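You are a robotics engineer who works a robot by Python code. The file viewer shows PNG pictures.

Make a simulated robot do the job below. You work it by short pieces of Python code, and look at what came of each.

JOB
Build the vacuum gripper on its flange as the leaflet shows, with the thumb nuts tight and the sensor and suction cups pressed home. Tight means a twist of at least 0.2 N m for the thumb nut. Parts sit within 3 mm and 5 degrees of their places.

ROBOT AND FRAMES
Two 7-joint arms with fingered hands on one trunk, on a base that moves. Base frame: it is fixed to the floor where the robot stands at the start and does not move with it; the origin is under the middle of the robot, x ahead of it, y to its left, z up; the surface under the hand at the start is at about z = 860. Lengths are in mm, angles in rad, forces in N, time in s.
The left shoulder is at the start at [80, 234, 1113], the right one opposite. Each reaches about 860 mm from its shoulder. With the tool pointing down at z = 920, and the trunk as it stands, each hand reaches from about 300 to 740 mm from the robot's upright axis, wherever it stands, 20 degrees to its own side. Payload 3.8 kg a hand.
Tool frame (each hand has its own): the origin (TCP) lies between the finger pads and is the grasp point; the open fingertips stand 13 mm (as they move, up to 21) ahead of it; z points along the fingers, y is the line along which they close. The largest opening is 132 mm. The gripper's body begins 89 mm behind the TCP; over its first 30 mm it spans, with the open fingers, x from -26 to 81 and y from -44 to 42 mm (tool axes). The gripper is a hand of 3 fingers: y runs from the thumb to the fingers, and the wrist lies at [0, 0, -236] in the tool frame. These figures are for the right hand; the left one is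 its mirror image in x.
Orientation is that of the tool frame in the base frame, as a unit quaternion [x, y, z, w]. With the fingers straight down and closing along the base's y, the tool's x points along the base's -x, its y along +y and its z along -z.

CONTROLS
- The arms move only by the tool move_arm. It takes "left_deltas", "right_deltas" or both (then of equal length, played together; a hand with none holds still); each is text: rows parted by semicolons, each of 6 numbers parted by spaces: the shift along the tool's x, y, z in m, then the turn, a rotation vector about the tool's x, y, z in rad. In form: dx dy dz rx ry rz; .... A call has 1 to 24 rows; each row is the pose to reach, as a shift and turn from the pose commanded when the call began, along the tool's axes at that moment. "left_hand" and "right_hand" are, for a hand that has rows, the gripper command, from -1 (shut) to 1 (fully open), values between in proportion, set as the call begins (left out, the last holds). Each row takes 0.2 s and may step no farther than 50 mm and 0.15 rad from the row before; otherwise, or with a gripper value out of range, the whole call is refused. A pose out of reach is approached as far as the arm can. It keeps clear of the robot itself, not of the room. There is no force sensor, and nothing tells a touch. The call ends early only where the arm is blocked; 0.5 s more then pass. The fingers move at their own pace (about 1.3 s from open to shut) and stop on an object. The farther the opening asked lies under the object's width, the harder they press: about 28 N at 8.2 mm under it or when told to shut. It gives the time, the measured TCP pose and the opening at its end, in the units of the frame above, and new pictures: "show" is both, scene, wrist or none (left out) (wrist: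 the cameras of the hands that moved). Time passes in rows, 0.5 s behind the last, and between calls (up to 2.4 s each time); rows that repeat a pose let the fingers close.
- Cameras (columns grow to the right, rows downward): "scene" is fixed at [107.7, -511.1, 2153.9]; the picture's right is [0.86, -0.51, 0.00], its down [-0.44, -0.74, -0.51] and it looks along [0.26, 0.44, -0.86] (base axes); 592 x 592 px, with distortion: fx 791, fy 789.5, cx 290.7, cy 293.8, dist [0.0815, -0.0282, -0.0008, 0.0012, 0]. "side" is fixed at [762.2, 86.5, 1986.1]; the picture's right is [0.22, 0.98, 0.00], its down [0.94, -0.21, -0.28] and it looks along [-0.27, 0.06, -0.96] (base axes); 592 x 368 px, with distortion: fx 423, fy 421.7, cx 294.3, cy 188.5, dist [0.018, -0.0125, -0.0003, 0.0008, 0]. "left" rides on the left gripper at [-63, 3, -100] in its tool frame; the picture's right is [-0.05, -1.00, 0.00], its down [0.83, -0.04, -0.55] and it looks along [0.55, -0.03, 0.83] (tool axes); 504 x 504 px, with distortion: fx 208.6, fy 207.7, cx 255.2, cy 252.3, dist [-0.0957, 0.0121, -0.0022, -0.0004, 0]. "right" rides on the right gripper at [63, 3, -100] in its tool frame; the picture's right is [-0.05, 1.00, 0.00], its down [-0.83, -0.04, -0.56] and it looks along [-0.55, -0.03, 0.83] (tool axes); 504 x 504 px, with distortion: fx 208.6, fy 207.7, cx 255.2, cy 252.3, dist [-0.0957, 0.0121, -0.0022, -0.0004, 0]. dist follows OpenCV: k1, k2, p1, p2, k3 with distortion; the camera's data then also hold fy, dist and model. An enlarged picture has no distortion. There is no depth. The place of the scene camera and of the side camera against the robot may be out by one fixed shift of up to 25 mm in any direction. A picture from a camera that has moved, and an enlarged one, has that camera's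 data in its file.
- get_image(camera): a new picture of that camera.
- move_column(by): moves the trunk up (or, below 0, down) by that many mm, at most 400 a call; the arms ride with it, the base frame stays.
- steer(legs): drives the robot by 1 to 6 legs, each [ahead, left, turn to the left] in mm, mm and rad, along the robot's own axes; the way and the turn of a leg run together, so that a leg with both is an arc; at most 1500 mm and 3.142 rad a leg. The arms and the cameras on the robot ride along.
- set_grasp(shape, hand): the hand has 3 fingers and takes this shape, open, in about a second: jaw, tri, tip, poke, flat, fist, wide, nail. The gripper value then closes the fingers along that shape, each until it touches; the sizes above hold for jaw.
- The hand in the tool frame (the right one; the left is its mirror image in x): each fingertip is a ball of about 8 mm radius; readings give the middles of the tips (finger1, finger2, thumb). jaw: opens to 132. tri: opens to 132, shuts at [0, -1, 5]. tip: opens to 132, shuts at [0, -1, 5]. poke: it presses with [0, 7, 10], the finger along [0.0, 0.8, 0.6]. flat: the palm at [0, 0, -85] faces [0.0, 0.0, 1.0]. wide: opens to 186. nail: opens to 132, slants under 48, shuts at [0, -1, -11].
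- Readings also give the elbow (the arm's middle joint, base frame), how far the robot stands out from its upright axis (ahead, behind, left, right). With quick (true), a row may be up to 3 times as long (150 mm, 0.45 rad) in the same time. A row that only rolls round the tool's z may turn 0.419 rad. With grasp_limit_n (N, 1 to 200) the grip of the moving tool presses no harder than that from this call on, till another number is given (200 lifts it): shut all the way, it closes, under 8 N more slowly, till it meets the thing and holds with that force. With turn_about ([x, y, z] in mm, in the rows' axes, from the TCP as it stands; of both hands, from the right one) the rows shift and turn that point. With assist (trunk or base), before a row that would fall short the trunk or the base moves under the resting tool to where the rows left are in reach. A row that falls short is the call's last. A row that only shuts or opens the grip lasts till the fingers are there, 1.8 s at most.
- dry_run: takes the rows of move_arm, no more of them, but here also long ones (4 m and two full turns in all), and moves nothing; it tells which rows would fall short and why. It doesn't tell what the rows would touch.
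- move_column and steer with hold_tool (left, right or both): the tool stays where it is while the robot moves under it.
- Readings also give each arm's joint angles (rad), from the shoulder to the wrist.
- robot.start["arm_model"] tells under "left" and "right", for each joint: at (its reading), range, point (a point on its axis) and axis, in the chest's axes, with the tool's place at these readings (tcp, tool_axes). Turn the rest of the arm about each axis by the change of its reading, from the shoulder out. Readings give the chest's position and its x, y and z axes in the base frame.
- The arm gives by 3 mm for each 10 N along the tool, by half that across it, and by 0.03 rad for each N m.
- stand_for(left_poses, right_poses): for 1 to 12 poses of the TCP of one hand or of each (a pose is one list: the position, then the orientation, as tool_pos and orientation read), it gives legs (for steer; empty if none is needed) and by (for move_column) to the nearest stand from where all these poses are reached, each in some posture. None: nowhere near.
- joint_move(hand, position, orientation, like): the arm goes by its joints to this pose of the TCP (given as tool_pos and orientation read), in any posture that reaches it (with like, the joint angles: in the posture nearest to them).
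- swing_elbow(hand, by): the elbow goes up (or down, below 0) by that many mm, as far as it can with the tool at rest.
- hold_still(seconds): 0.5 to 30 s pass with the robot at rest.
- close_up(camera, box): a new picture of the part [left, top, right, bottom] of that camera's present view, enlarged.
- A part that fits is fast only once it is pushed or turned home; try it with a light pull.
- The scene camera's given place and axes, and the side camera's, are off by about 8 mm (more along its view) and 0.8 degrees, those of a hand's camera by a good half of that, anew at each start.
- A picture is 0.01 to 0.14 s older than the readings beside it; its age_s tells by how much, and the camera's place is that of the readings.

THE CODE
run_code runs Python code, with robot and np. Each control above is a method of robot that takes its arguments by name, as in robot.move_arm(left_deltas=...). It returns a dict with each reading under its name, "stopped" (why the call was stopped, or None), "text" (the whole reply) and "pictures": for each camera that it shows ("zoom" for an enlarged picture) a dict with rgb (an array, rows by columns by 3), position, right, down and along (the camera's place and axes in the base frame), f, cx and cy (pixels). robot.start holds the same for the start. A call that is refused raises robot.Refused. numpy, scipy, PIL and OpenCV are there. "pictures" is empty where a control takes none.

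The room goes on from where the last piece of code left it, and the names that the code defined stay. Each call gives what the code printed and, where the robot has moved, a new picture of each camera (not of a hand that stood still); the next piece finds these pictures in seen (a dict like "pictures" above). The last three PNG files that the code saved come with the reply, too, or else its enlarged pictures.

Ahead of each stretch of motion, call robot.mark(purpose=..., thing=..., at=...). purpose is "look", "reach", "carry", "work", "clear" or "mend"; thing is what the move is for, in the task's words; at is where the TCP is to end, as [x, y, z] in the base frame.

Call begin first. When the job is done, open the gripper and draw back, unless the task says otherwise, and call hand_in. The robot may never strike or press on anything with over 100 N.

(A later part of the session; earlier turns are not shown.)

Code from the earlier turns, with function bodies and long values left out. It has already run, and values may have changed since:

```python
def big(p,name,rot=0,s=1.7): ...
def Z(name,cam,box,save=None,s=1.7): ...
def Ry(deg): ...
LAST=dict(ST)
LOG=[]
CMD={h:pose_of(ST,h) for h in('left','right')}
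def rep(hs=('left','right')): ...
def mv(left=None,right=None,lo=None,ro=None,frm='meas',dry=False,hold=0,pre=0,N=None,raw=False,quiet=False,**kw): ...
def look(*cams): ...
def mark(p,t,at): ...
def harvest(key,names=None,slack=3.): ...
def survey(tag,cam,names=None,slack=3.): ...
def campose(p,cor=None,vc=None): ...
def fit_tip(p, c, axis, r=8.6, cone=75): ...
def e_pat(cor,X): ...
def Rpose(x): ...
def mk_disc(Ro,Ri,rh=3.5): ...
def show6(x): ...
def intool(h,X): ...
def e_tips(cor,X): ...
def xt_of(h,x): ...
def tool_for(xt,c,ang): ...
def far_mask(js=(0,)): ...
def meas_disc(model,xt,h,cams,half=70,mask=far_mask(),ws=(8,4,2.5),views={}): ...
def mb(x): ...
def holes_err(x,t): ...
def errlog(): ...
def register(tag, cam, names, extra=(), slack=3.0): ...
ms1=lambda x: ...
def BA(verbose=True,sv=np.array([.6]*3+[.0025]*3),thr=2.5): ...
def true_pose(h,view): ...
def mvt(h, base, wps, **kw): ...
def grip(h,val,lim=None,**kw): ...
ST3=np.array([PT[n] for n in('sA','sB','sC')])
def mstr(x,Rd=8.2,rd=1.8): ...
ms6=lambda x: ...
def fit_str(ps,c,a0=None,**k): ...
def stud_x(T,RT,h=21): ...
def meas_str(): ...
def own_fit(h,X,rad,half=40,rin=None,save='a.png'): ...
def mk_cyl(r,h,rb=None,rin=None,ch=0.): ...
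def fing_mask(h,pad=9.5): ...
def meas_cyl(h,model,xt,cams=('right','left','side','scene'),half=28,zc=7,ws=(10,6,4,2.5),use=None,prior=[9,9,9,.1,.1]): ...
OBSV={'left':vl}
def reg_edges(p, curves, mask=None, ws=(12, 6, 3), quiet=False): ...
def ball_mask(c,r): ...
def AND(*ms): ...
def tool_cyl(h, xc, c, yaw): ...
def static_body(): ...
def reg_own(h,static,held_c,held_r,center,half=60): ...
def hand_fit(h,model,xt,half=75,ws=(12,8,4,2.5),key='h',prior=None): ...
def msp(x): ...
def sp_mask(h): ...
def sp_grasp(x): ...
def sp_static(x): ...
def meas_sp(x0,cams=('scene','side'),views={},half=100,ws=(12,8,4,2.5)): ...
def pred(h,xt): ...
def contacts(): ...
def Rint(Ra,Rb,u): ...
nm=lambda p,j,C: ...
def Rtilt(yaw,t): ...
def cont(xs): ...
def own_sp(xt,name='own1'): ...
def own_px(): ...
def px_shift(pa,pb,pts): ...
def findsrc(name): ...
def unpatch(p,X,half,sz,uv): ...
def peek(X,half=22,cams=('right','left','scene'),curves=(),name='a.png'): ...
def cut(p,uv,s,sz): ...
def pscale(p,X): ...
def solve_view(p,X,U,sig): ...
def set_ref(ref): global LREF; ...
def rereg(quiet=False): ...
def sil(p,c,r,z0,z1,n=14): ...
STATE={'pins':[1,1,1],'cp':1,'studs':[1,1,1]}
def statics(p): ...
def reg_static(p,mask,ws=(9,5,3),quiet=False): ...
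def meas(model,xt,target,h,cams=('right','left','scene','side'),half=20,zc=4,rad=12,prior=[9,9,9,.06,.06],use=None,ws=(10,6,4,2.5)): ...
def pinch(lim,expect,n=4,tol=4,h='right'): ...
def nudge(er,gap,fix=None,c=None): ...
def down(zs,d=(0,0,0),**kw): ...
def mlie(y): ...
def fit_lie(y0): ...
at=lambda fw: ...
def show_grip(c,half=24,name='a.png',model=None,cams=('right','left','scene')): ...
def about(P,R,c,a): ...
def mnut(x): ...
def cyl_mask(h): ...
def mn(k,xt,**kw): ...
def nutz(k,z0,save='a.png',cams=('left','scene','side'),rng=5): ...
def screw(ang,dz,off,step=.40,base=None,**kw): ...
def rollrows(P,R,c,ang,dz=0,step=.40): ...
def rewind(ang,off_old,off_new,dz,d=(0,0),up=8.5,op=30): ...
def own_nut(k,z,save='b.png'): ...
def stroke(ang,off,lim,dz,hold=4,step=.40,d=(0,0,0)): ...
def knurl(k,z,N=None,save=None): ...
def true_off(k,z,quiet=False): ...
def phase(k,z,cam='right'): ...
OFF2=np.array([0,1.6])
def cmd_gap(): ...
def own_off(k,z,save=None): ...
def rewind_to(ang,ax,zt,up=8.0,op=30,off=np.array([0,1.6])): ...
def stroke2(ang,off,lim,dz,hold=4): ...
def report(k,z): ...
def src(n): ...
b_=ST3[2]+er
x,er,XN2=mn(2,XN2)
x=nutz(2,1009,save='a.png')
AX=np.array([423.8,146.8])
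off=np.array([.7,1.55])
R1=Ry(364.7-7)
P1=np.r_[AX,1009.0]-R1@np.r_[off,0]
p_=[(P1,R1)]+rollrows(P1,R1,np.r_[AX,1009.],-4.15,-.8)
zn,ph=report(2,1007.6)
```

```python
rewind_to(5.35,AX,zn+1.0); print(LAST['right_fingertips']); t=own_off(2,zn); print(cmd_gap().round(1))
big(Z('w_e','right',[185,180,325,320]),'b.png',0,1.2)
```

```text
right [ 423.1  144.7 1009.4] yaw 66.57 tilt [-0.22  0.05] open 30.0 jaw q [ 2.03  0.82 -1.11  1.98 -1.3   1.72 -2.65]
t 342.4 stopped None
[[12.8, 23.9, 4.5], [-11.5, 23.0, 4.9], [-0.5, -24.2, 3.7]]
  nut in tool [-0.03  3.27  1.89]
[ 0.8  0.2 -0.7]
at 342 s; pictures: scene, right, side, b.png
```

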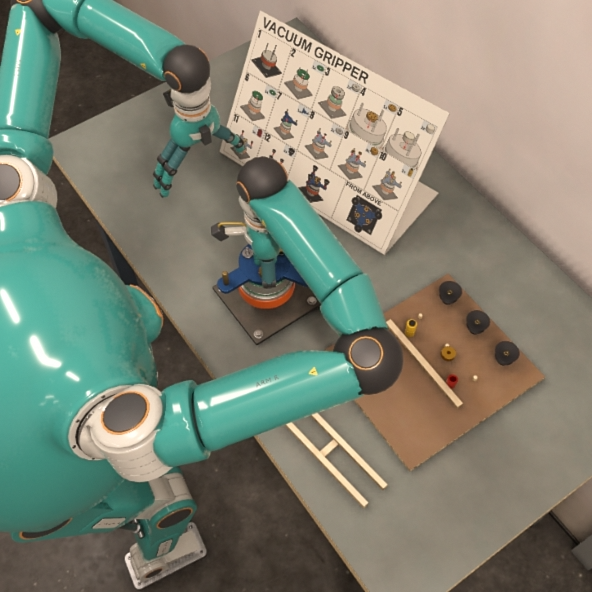

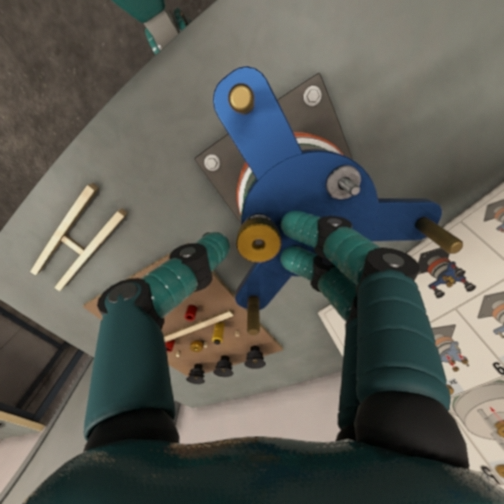

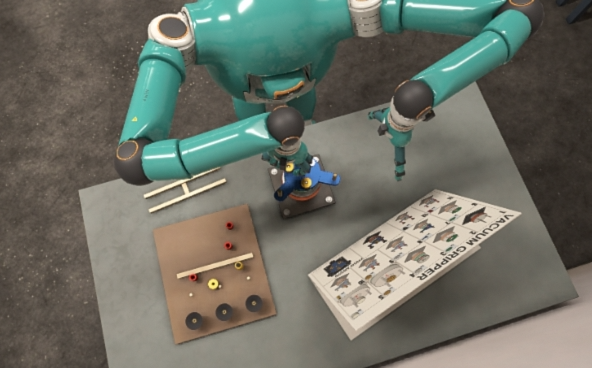

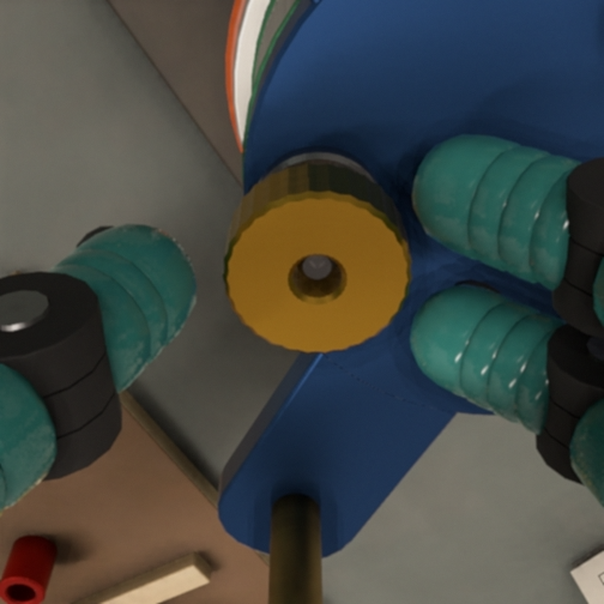

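```python
stroke(5.55,OFF2,10,-.9,hold=3,d=(0,0,0))
zn,ph=report(2,zn-.88)
```

```text
right [ 423.7  145.3 1007.7] yaw 108.30 tilt [0. 0.] open 18.0 jaw q [ 2.59  0.87 -1.8   1.98 -0.98  1.22  2.67]
t 346.9 stopped None
  tips [[12.5, 17.5, 4.9], [-12.1, 17.6, 4.3], [0.4, -16.4, 3.8]]
  nut 2 top 1006.60 xy off [ 0.15 -0.06] tilt [-0.  -0.2]
  knurl right amp 0.082 n 30 phase 2.1 deg pts 184
  knurl scene amp 0.047 n 30 phase 2.4 deg pts 152
  nut in tool [-1.63  3.06  1.1 ]
  cmd-meas [ 1.5 -0.5 -0. ]
at 347 s; pictures: scene, right, side, a.png, b.png
```

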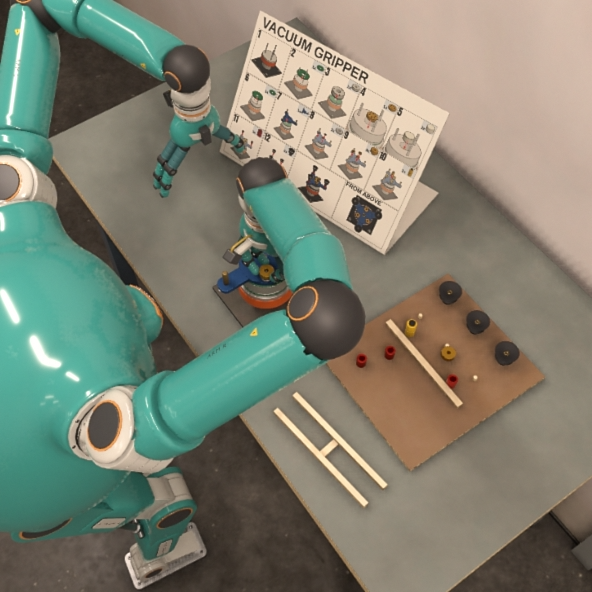

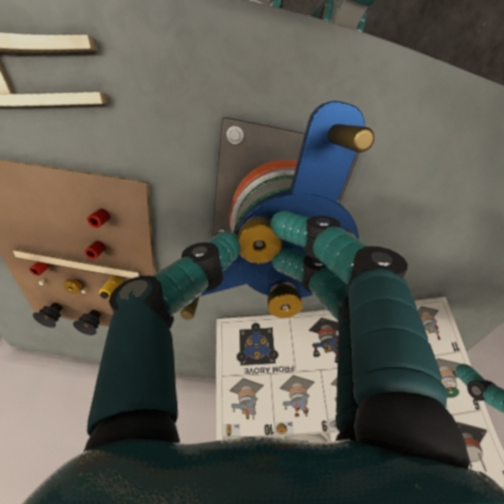

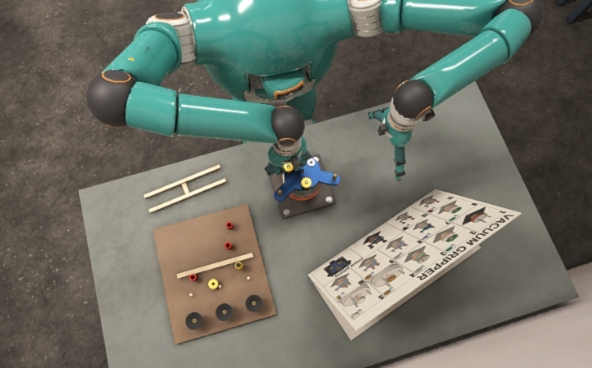

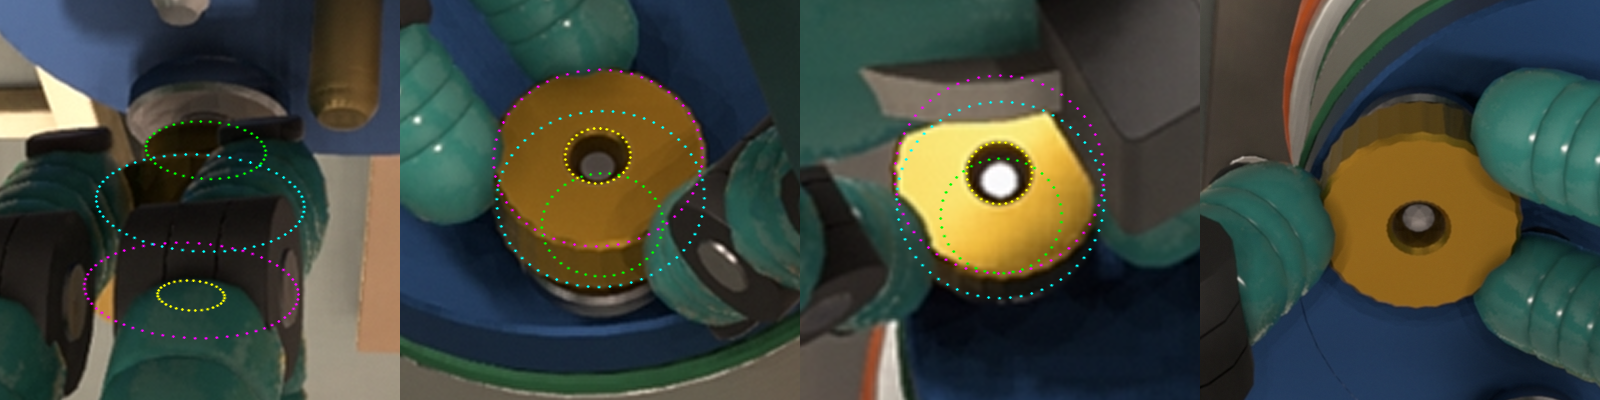

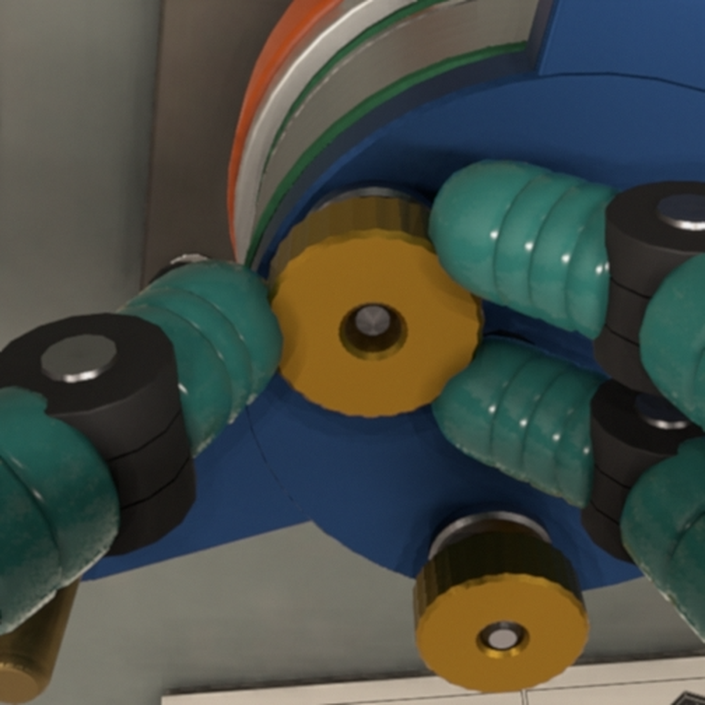

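```python
rewind_to(5.55,AX,zn+1.2); t=own_off(2,zn)
look('right')
if np.hypot(t[0],t[1]-2)<3.2:
    stroke(5.55,OFF2,10,-.8,hold=3); zn,ph=report(2,zn-.88)
```

```text
right [ 423.   146.8 1008.9] yaw 66.57 tilt [-0.09  0.14] open 29.5 jaw q [ 2.    0.8  -1.08  1.98 -1.32  1.74 -2.65]
t 352.2 stopped None
  nut in tool [-0.64  1.66  2.31]
right [ 424.5  144.9 1007.3] yaw 108.30 tilt [0.23 0.04] open 17.0 jaw q [ 2.53  0.88 -1.74  1.98 -1.02  1.25  2.7 ]
t 356.7 stopped None
  tips [[11.6, 16.9, 5.0], [-11.8, 17.0, 4.9], [0.3, -17.1, 3.7]]
  nut 2 top 1005.69 xy off [ 0.21 -0.01] tilt [-0.1 -0.4]
  knurl right amp 0.097 n 30 phase 11.1 deg pts 178
  knurl scene amp 0.075 n 30 phase 10.7 deg pts 144
  nut in tool [0.9  2.08 1.61]
  cmd-meas [0.3 0.1 0.6]
at 357 s; pictures: scene, side, a.png, b.png
```

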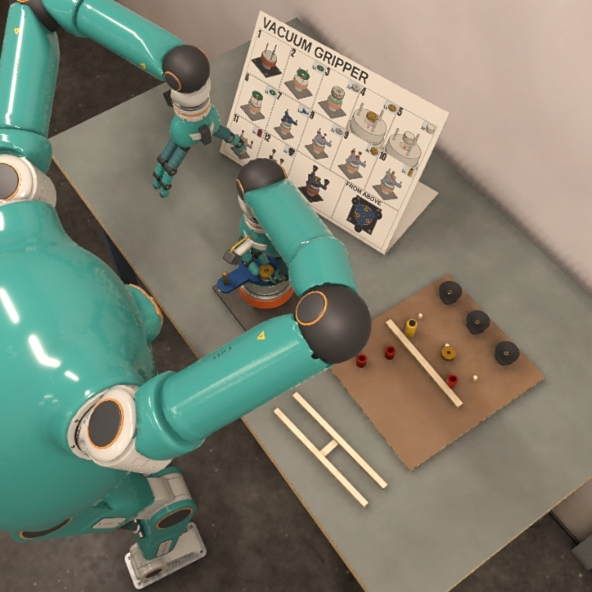

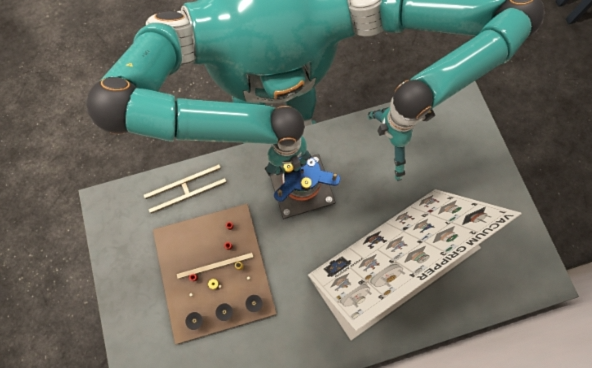

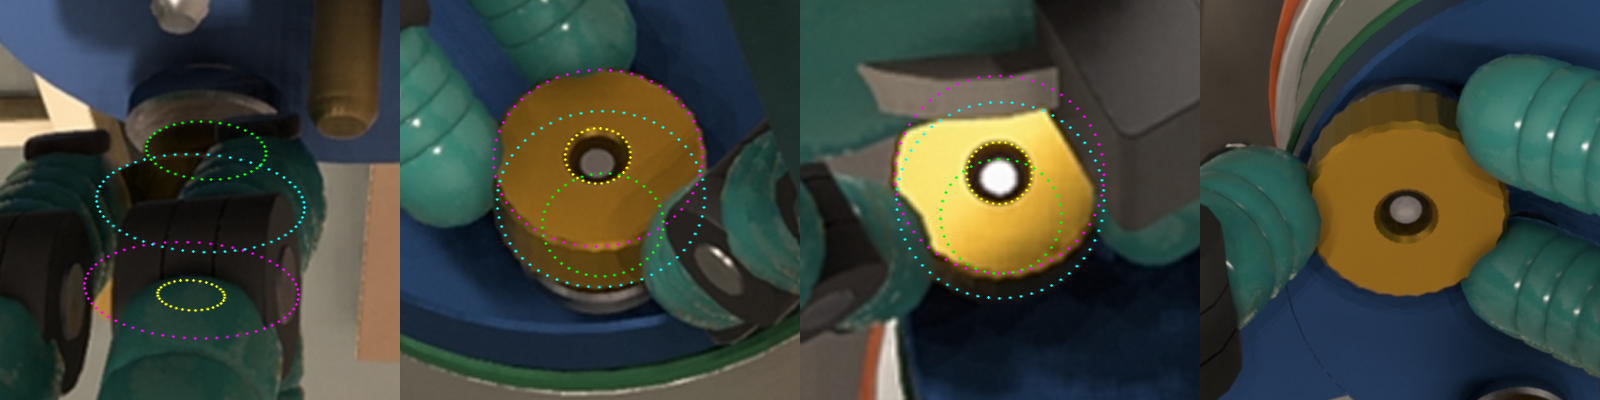

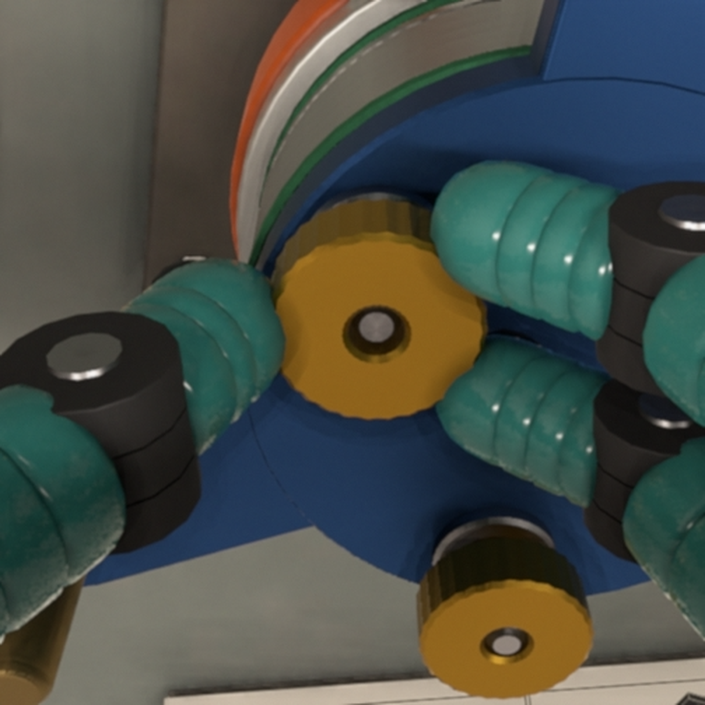

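```python
rewind_to(5.55,AX,zn+1.7); t=own_off(2,zn)
look('right')
if np.hypot(t[0],t[1]-2)<3.2:
    stroke(5.55,OFF2,10,-.8,hold=3); zn,ph=report(2,zn-.88)
```

```text
right [ 423.2  145.5 1009.4] yaw 66.57 tilt [-0.11  0.02] open 29.1 jaw q [ 1.99  0.79 -1.06  1.98 -1.32  1.76 -2.64]
t 361.9 stopped None
  nut in tool [-0.07  3.02  3.71]
right [ 424.5  145.6 1007.8] yaw 108.42 tilt [-0.11 -0.02] open 17.2 jaw q [ 2.52  0.88 -1.72  1.98 -1.03  1.27  2.71]
t 366.6 stopped None
  tips [[12.6, 17.4, 5.3], [-11.6, 16.8, 5.0], [0.1, -17.0, 4.5]]
  nut 2 top 1004.74 xy off [ 0.15 -0.02] tilt [-0.7 -0.5]
  knurl right amp 0.079 n 30 phase 8.8 deg pts 158
  knurl scene amp 0.072 n 30 phase 8.8 deg pts 133
  nut in tool [-0.71  1.47  3.06]
  cmd-meas [ 0.7 -0.6 -0.5]
at 367 s; pictures: scene, side, a.png, b.png
```

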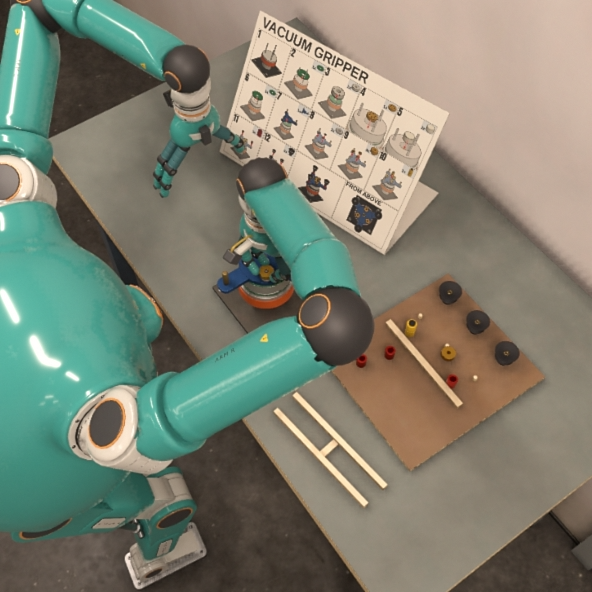

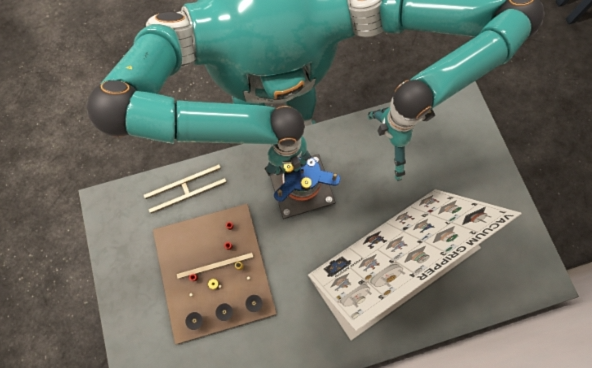

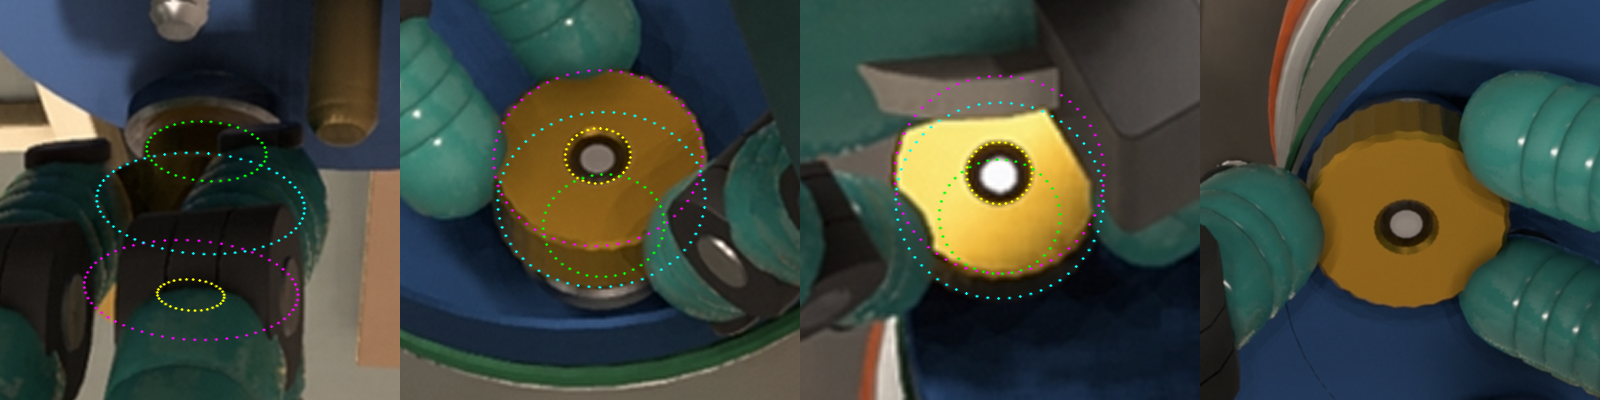

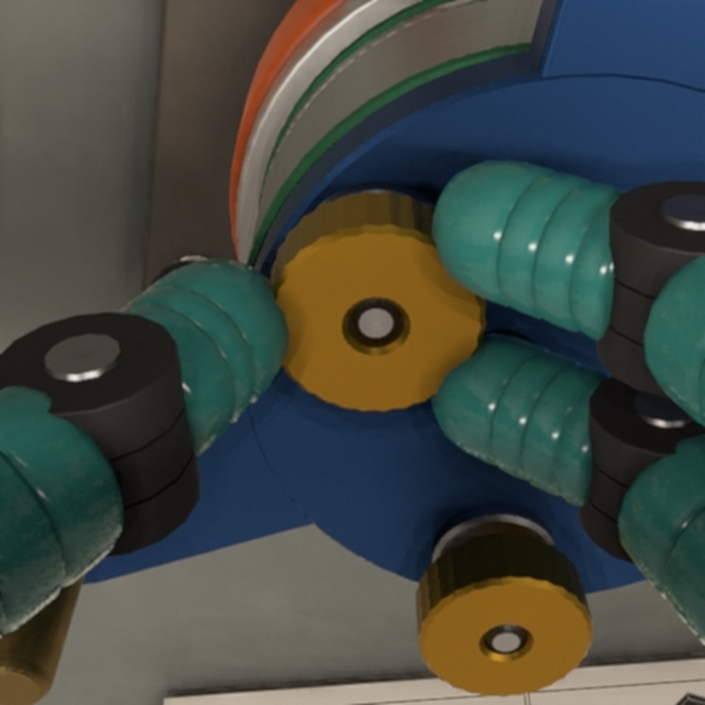

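```python
from scipy.spatial.transform import Rotation as RO_
def yaw_of(q): R=RO_.from_quat(q).as_matrix(); return np.degrees(np.arctan2(R[1,1],R[0,1]))%360
i0=[i for i,(a,r) in enumerate(LOG) if r['clock']>266][0]
for i in range(i0,len(LOG)):
    a,r=LOG[i]; rp=LOG[i-1][1]
    if 'right_deltas' not in a: continue
    last=np.array(a['right_deltas'].split(';')[-1].split(),float)
    y0=yaw_of(rp['right_orientation']); y1=yaw_of(r['right_orientation'])
    print(round(r['clock'],1),'y0 %.2f y1 %.2f'%(y0,y1),'cmd turn %.2f'%np.degrees(last[5]),'err %.2f'%(((y1-y0+np.degrees(last[5]))+180)%360-180),a.get('right_hand'))
```

```text
266.8 y0 328.51 y1 104.82 cmd turn -136.55 err -0.24 None
271.7 y0 104.82 y1 46.06 cmd turn 59.20 err 0.44 -0.5454545454545454
276.2 y0 46.06 y1 104.93 cmd turn -59.20 err -0.32 -1
281.2 y0 104.93 y1 45.95 cmd turn 59.20 err 0.22 -0.5454545454545454
285.7 y0 45.95 y1 104.82 cmd turn -59.20 err -0.33 -1
290.8 y0 104.82 y1 45.84 cmd turn 59.20 err 0.22 -0.5454545454545454
295.3 y0 45.84 y1 105.17 cmd turn -59.20 err 0.13 -1
299.7 y0 105.17 y1 328.67 cmd turn 136.55 err 0.04 -0.5454545454545454
300.3 y0 328.67 y1 328.57 cmd turn 0.00 err -0.10 None
303.7 y0 328.57 y1 238.42 cmd turn 90.00 err -0.14 -1
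304.6 y0 238.42 y1 238.67 cmd turn 0.00 err 0.25 -0.6060606060606061
307.4 y0 238.67 y1 148.05 cmd turn 90.00 err -0.62 -1
308.7 y0 148.05 y1 106.44 cmd turn 42.00 err 0.38 None
313.1 y0 106.44 y1 328.57 cmd turn 138.00 err 0.13 -0.5454545454545454
317.3 y0 328.57 y1 178.54 cmd turn 150.00 err -0.03 -1
322.3 y0 178.54 y1 261.98 cmd turn -83.30 err 0.14 -0.5606060606060606
323.2 y0 261.98 y1 261.98 cmd turn -0.02 err -0.02 -0.5
325.0 y0 261.98 y1 261.98 cmd turn 0.00 err 0.00 -1
329.1 y0 261.98 y1 334.93 cmd turn -73.00 err -0.04 None
332.5 y0 334.93 y1 4.78 cmd turn -30.00 err -0.15 None
333.1 y0 4.78 y1 4.71 cmd turn 0.01 err -0.06 None
334.5 y0 4.71 y1 4.79 cmd turn 0.00 err 0.08 None
337.4 y0 4.79 y1 120.02 cmd turn -115.13 err 0.10 None
342.4 y0 120.02 y1 66.57 cmd turn 53.47 err 0.02 -0.5454545454545454
346.9 y0 66.57 y1 108.30 cmd turn -42.01 err -0.28 -1
352.2 y0 108.30 y1 66.57 cmd turn 42.01 err 0.28 -0.5454545454545454
356.7 y0 66.57 y1 108.30 cmd turn -42.01 err -0.28 -1
361.9 y0 108.30 y1 66.57 cmd turn 42.01 err 0.28 -0.5454545454545454
366.6 y0 66.57 y1 108.42 cmd turn -42.01 err -0.16 -1
at 367 s; pictures: none, as the robot has not moved
```

```python
rewind_to(np.radians(284-108.4),AX,zn+.6); t=own_off(2,zn); t2=true_off(2,zn); print(cmd_gap().round(1)); OBSV['right']=None
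big(Z('w_e','right',[185,180,325,320]),'b.png',0,1.2)
```

```text
Traceback (most recent call last):
  File "code175", line 16, in rewind_to
    return mv(right=ps_,frm='cmd',raw=True,ro=gv(op))
  File "code16", line 58, in mv
    if not quiet or r['stopped']: rep(W);
                                  ~~~^^^
  File "code16", line 41, in rep
    P,R=pose_of(LAST,h); print(h,P,'yaw %.2f'%yaw_of(R),'tilt',np.degrees(R[:2,2]).round(2),'open',LAST[h+'_opening'],LAST[h+'_shape'],'q',np.round(LAST[h+'_joint angles'],2))
                                              ~~~~~~^^^
  File "code197", line 3, in yaw_of
    def yaw_of(q): R=RO_.from_quat(q).as_matrix(); return np.degrees(np.arctan2(R[1,1],R[0,1]))%360
                     ~~~~~~~~~~~~~^^^
ValueError: Expected `quat` to have shape (4,) or (N, 4), got (3, 3).
at 371 s; pictures: scene, right, side
```

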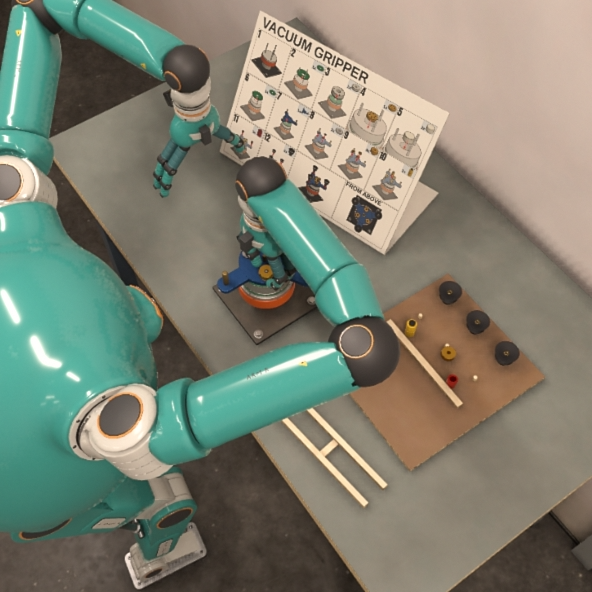

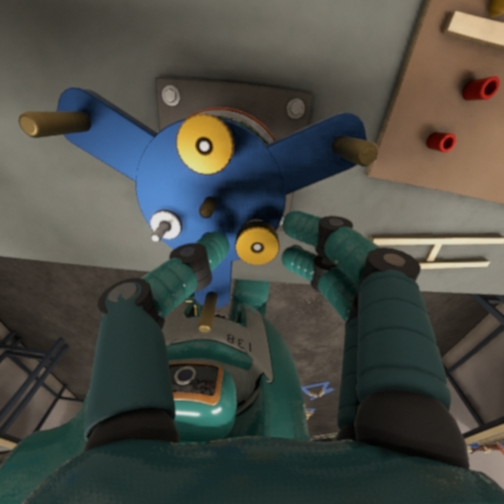

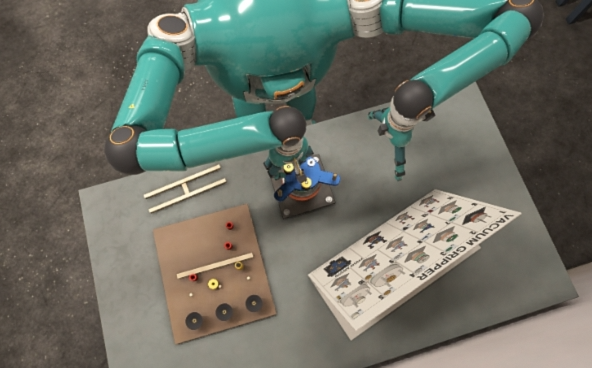

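```python
yaw_q=yaw_of
def yaw_of(R): return np.degrees(np.arctan2(R[1,1],R[0,1]))%360
rep(['right']); print(CMD['right'][0].round(1),yaw_of(CMD['right'][1]))
t=own_off(2,zn); t2=true_off(2,zn); print(cmd_gap().round(1)); OBSV['right']=None
zn,ph=report(2,zn)
```

```text
right [ 424.9  148.7 1007.1] yaw 284.14 tilt [-0.01  0.11] open 30.2 jaw q [ 2.17  0.86 -1.29  1.98 -1.23  1.58 -0.21]
t 370.5 stopped None
[ 423.4  148.4 1005.3] 284.06335911809185
  nut in tool [-0.52  1.98  2.36]
  nut in tool (true) [-1.02  1.61  3.21] hand corr [-0.4 -0.6  0.9]
[-0.7 -0.4 -0.7]
  nut 2 top 1004.90 xy off [ 0.13 -0.03] tilt [-0.7 -0.9]
  knurl right amp 0.095 n 30 phase 9.3 deg pts 238
  knurl scene amp 0.088 n 30 phase 8.8 deg pts 121
  nut in tool [-0.4   1.99  2.2 ]
  cmd-meas [-0.7 -0.4 -0.7]
at 371 s; pictures: scene, side, a.png, b.png
```

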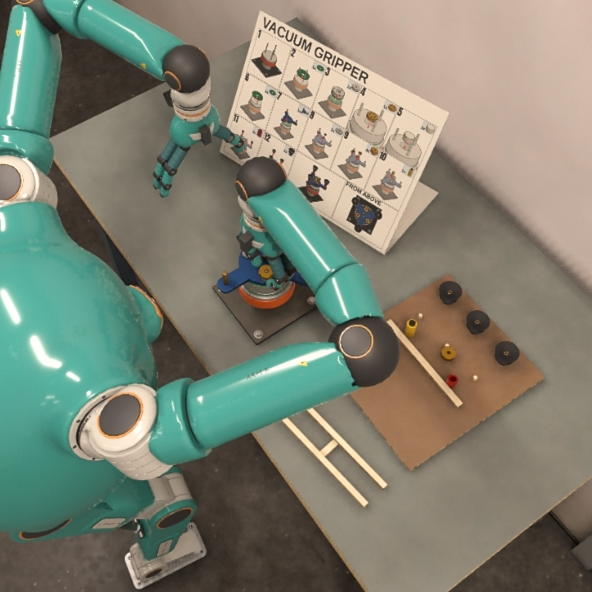

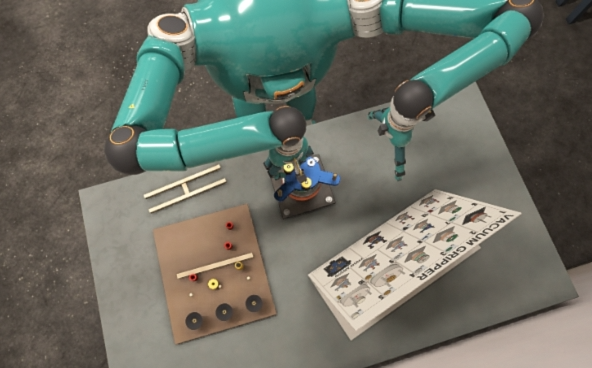

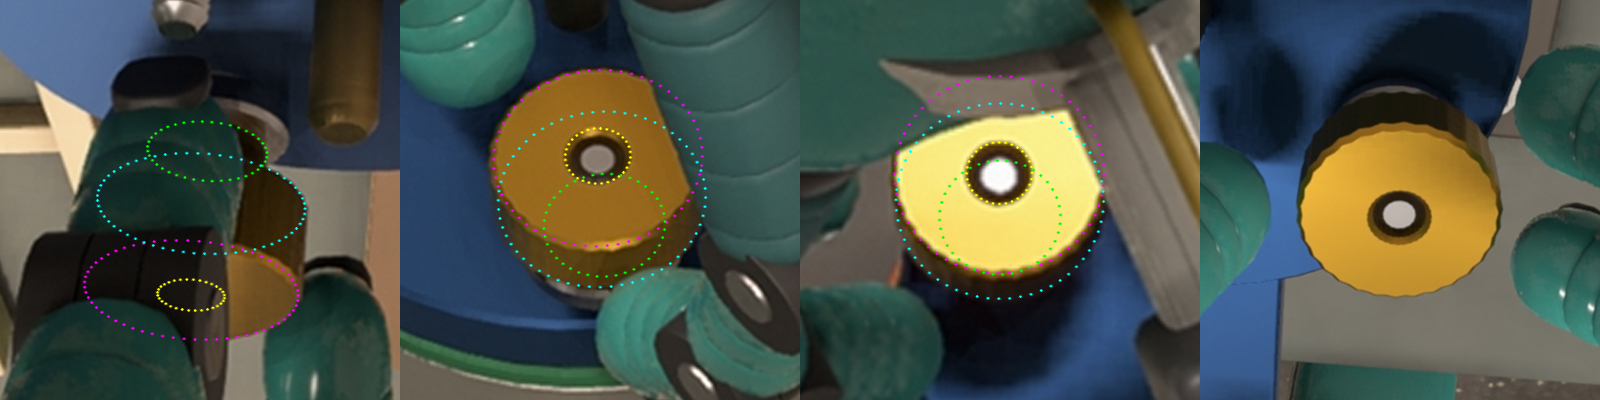

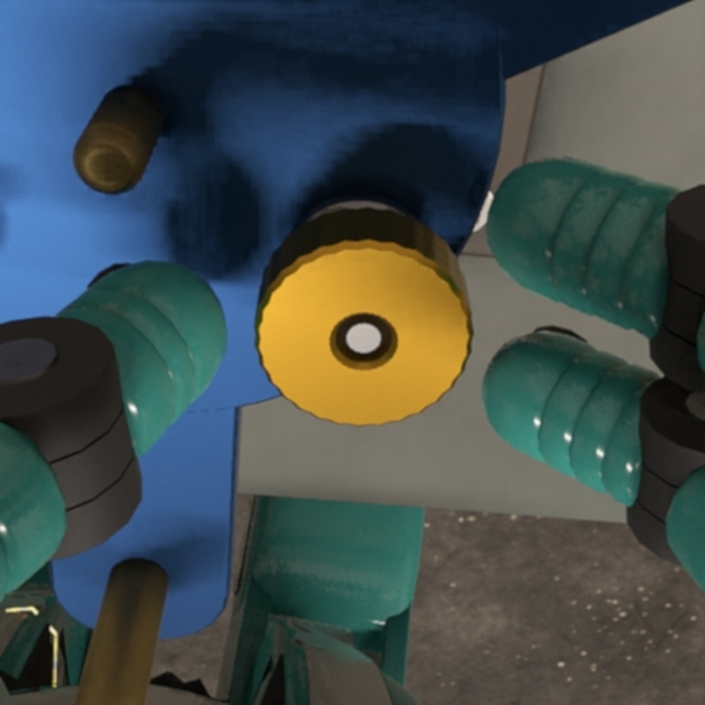

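```python
mark('work','thumb nut',CMD['right'][0])
stroke(np.radians(110),OFF2,26,-.3,hold=4,step=.3,d=(0,0,-.3))
zn,ph=report(2,1004.6)
```

```text
right [ 426.   145.2 1005. ] yaw 174.25 tilt [-0.16  0.01] open 16.8 jaw q [ 2.37  0.89 -1.54  1.98 -1.12  1.39  1.63]
t 373.8 stopped None
  tips [[12.2, 14.8, 5.2], [-12.2, 17.5, 5.1], [-0.5, -15.9, 3.6]]
  nut 2 top 1004.68 xy off [ 0.12 -0.08] tilt [-1.4 -0.4]
  knurl right amp 0.091 n 30 phase 6.6 deg pts 165
  knurl scene amp 0.066 n 30 phase 6.8 deg pts 132
  nut in tool [-1.42  2.76  0.33]
  cmd-meas [0.1 1.1 1. ]
at 374 s; pictures: scene, right, side, a.png, b.png
```

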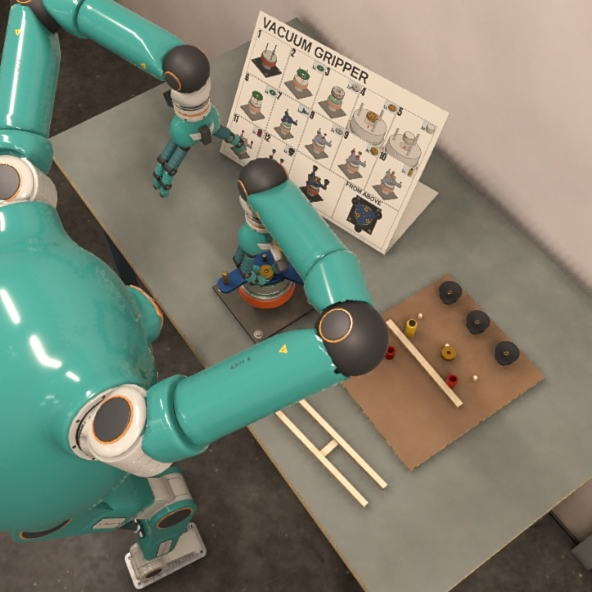

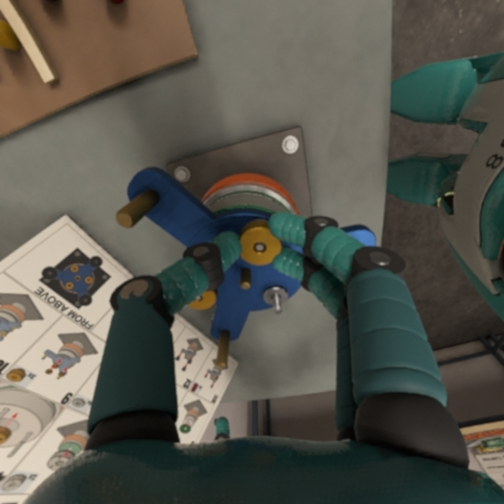

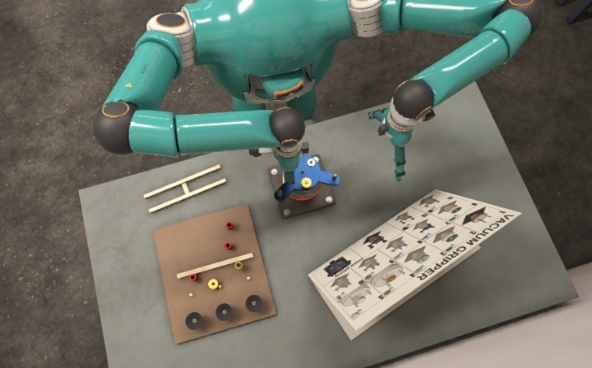

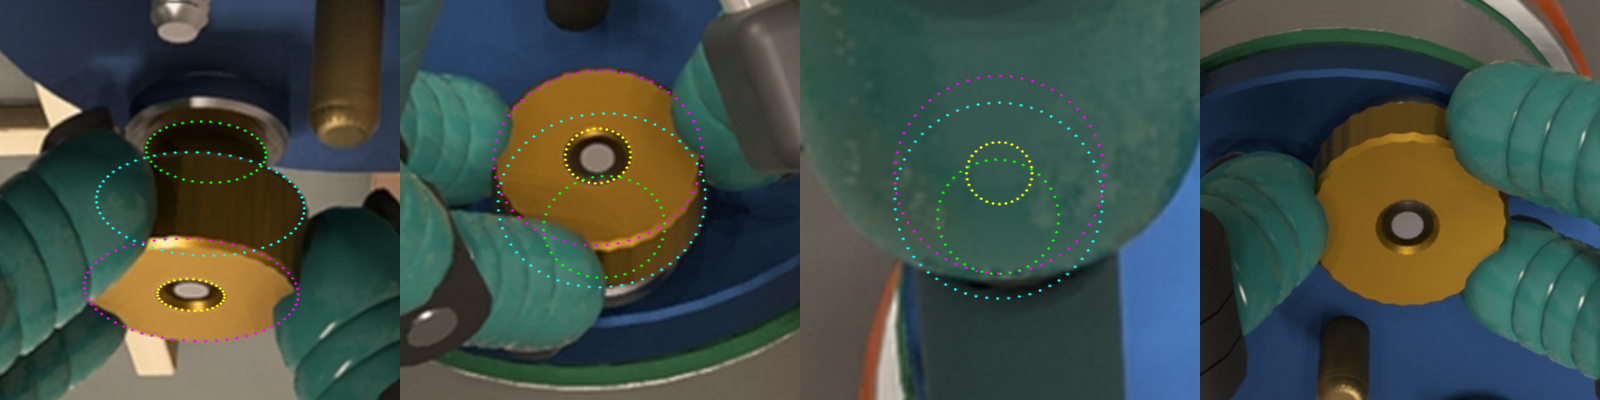

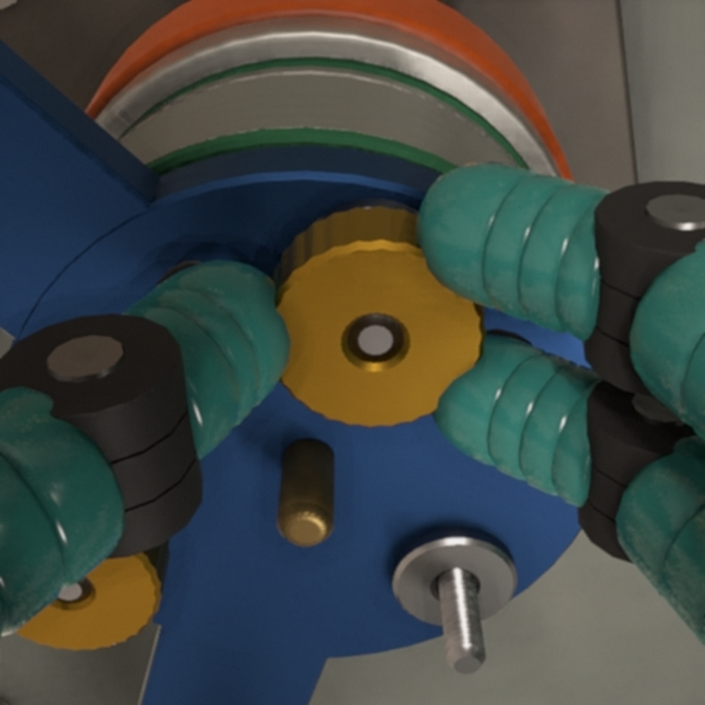

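```python
stroke(np.radians(54),OFF2,26,-.1,hold=0,step=.2)
zn,ph=report(2,1004.6)
```

```text
right [ 423.7  144.8 1005.1] yaw 120.27 tilt [-0.33 -0.09] open 16.8 jaw q [ 2.46  0.89 -1.66  1.98 -1.06  1.31  2.53]
t 375.4 stopped None
  tips [[12.2, 14.8, 5.2], [-12.4, 16.1, 5.9], [-0.5, -15.9, 3.6]]
  nut 2 top 1004.37 xy off [ 0.17 -0.11] tilt [-0.  -1.6]
  knurl right amp 0.073 n 30 phase 0.7 deg pts 162
  knurl scene amp 0.032 n 30 phase 0.7 deg pts 130
  nut in tool [-1.52  2.78  0.72]
  cmd-meas [1.  0.1 1.1]
at 375 s; pictures: scene, right, side, a.png, b.png
```

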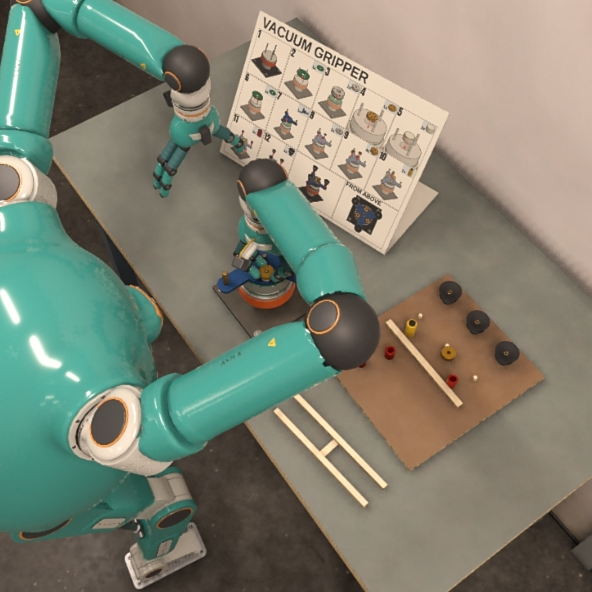

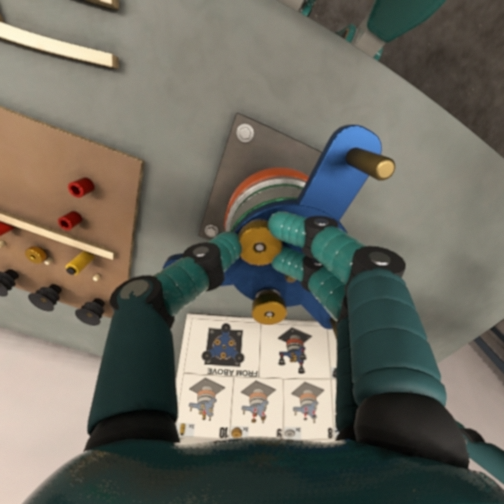

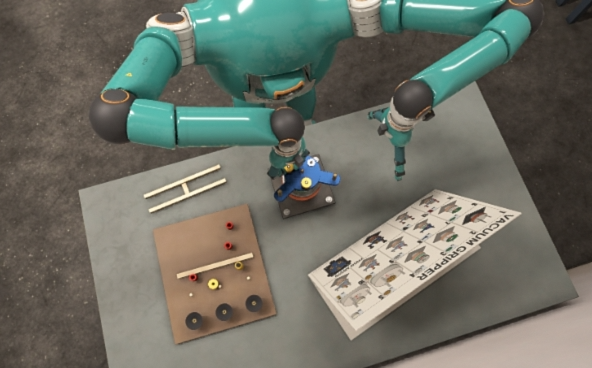

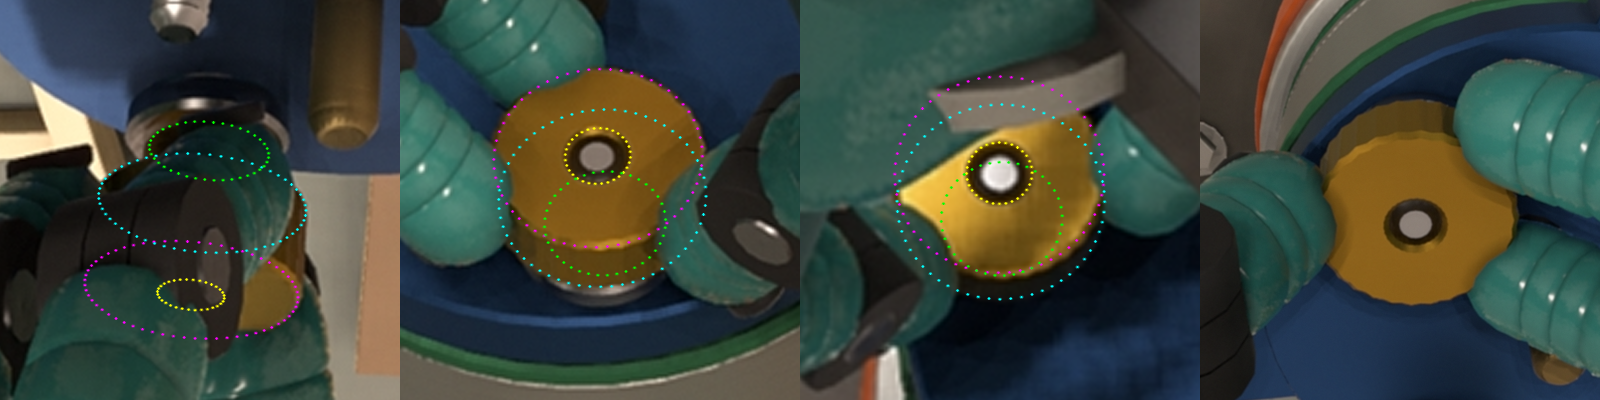

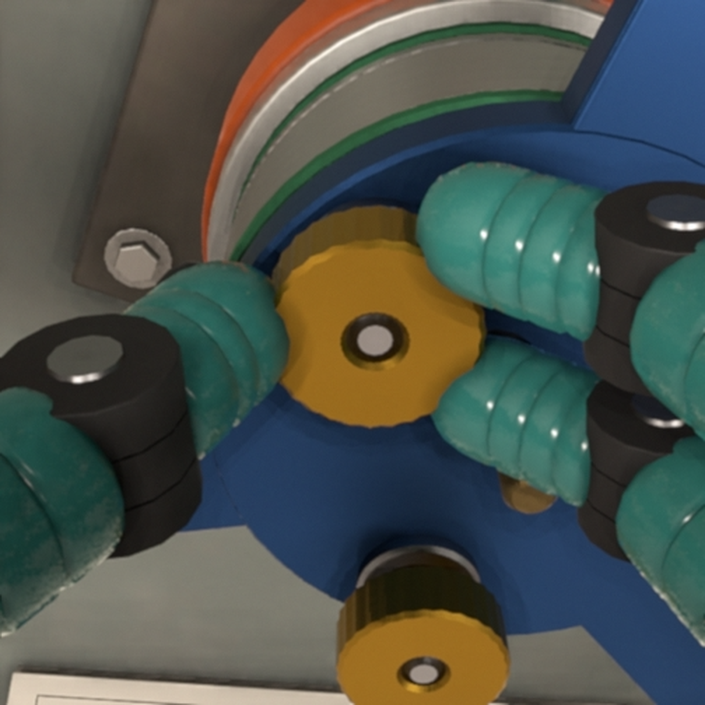

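```python
rewind_to(np.radians(284-120.1),AX+[-.4,0],1004.5+.5); t=own_off(2,1004.5); OBSV['right']=None
zn,ph=report(2,1004.5)
if np.hypot(t[0],t[1]-2)<2.8:
    stroke(np.radians(90),OFF2,26,-.2,hold=4,step=.25)
    zn,ph=report(2,1004.5)
```

```text
right [ 423.7  147.3 1006.2] yaw 284.25 tilt [-0.09 -0.24] open 30.2 jaw q [ 2.18  0.86 -1.29  1.98 -1.23  1.58 -0.2 ]
t 379.1 stopped None
  nut in tool [0.72 0.48 1.7 ]
  nut 2 top 1004.58 xy off [ 0.17 -0.02] tilt [-1.1 -0.4]
  knurl right amp 0.092 n 30 phase 1.5 deg pts 237
  knurl scene amp 0.068 n 30 phase 0.9 deg pts 124
  nut in tool [0.78 0.47 1.62]
  cmd-meas [-0.1  1.  -0.4]
right [ 425.9  147.2 1005.6] yaw 194.22 tilt [-0.41  0.03] open 17.2 jaw q [ 2.31  0.88 -1.47  1.98 -1.15  1.44  1.3 ]
t 382.3 stopped None
  tips [[12.3, 16.0, 4.6], [-12.5, 15.9, 5.3], [-0.3, -17.2, 3.9]]
  nut 2 top 1004.45 xy off [ 0.18 -0.14] tilt [-1.5 -0.3]
  knurl right amp 0.097 n 30 phase 11.7 deg pts 164
  knurl scene amp 0.075 n 30 phase 1.1 deg pts 102
  nut in tool [-0.17  3.15  1.17]
  cmd-meas [-0.1 -0.2  0.3]
at 382 s; pictures: scene, right, side, a.png, b.png
```

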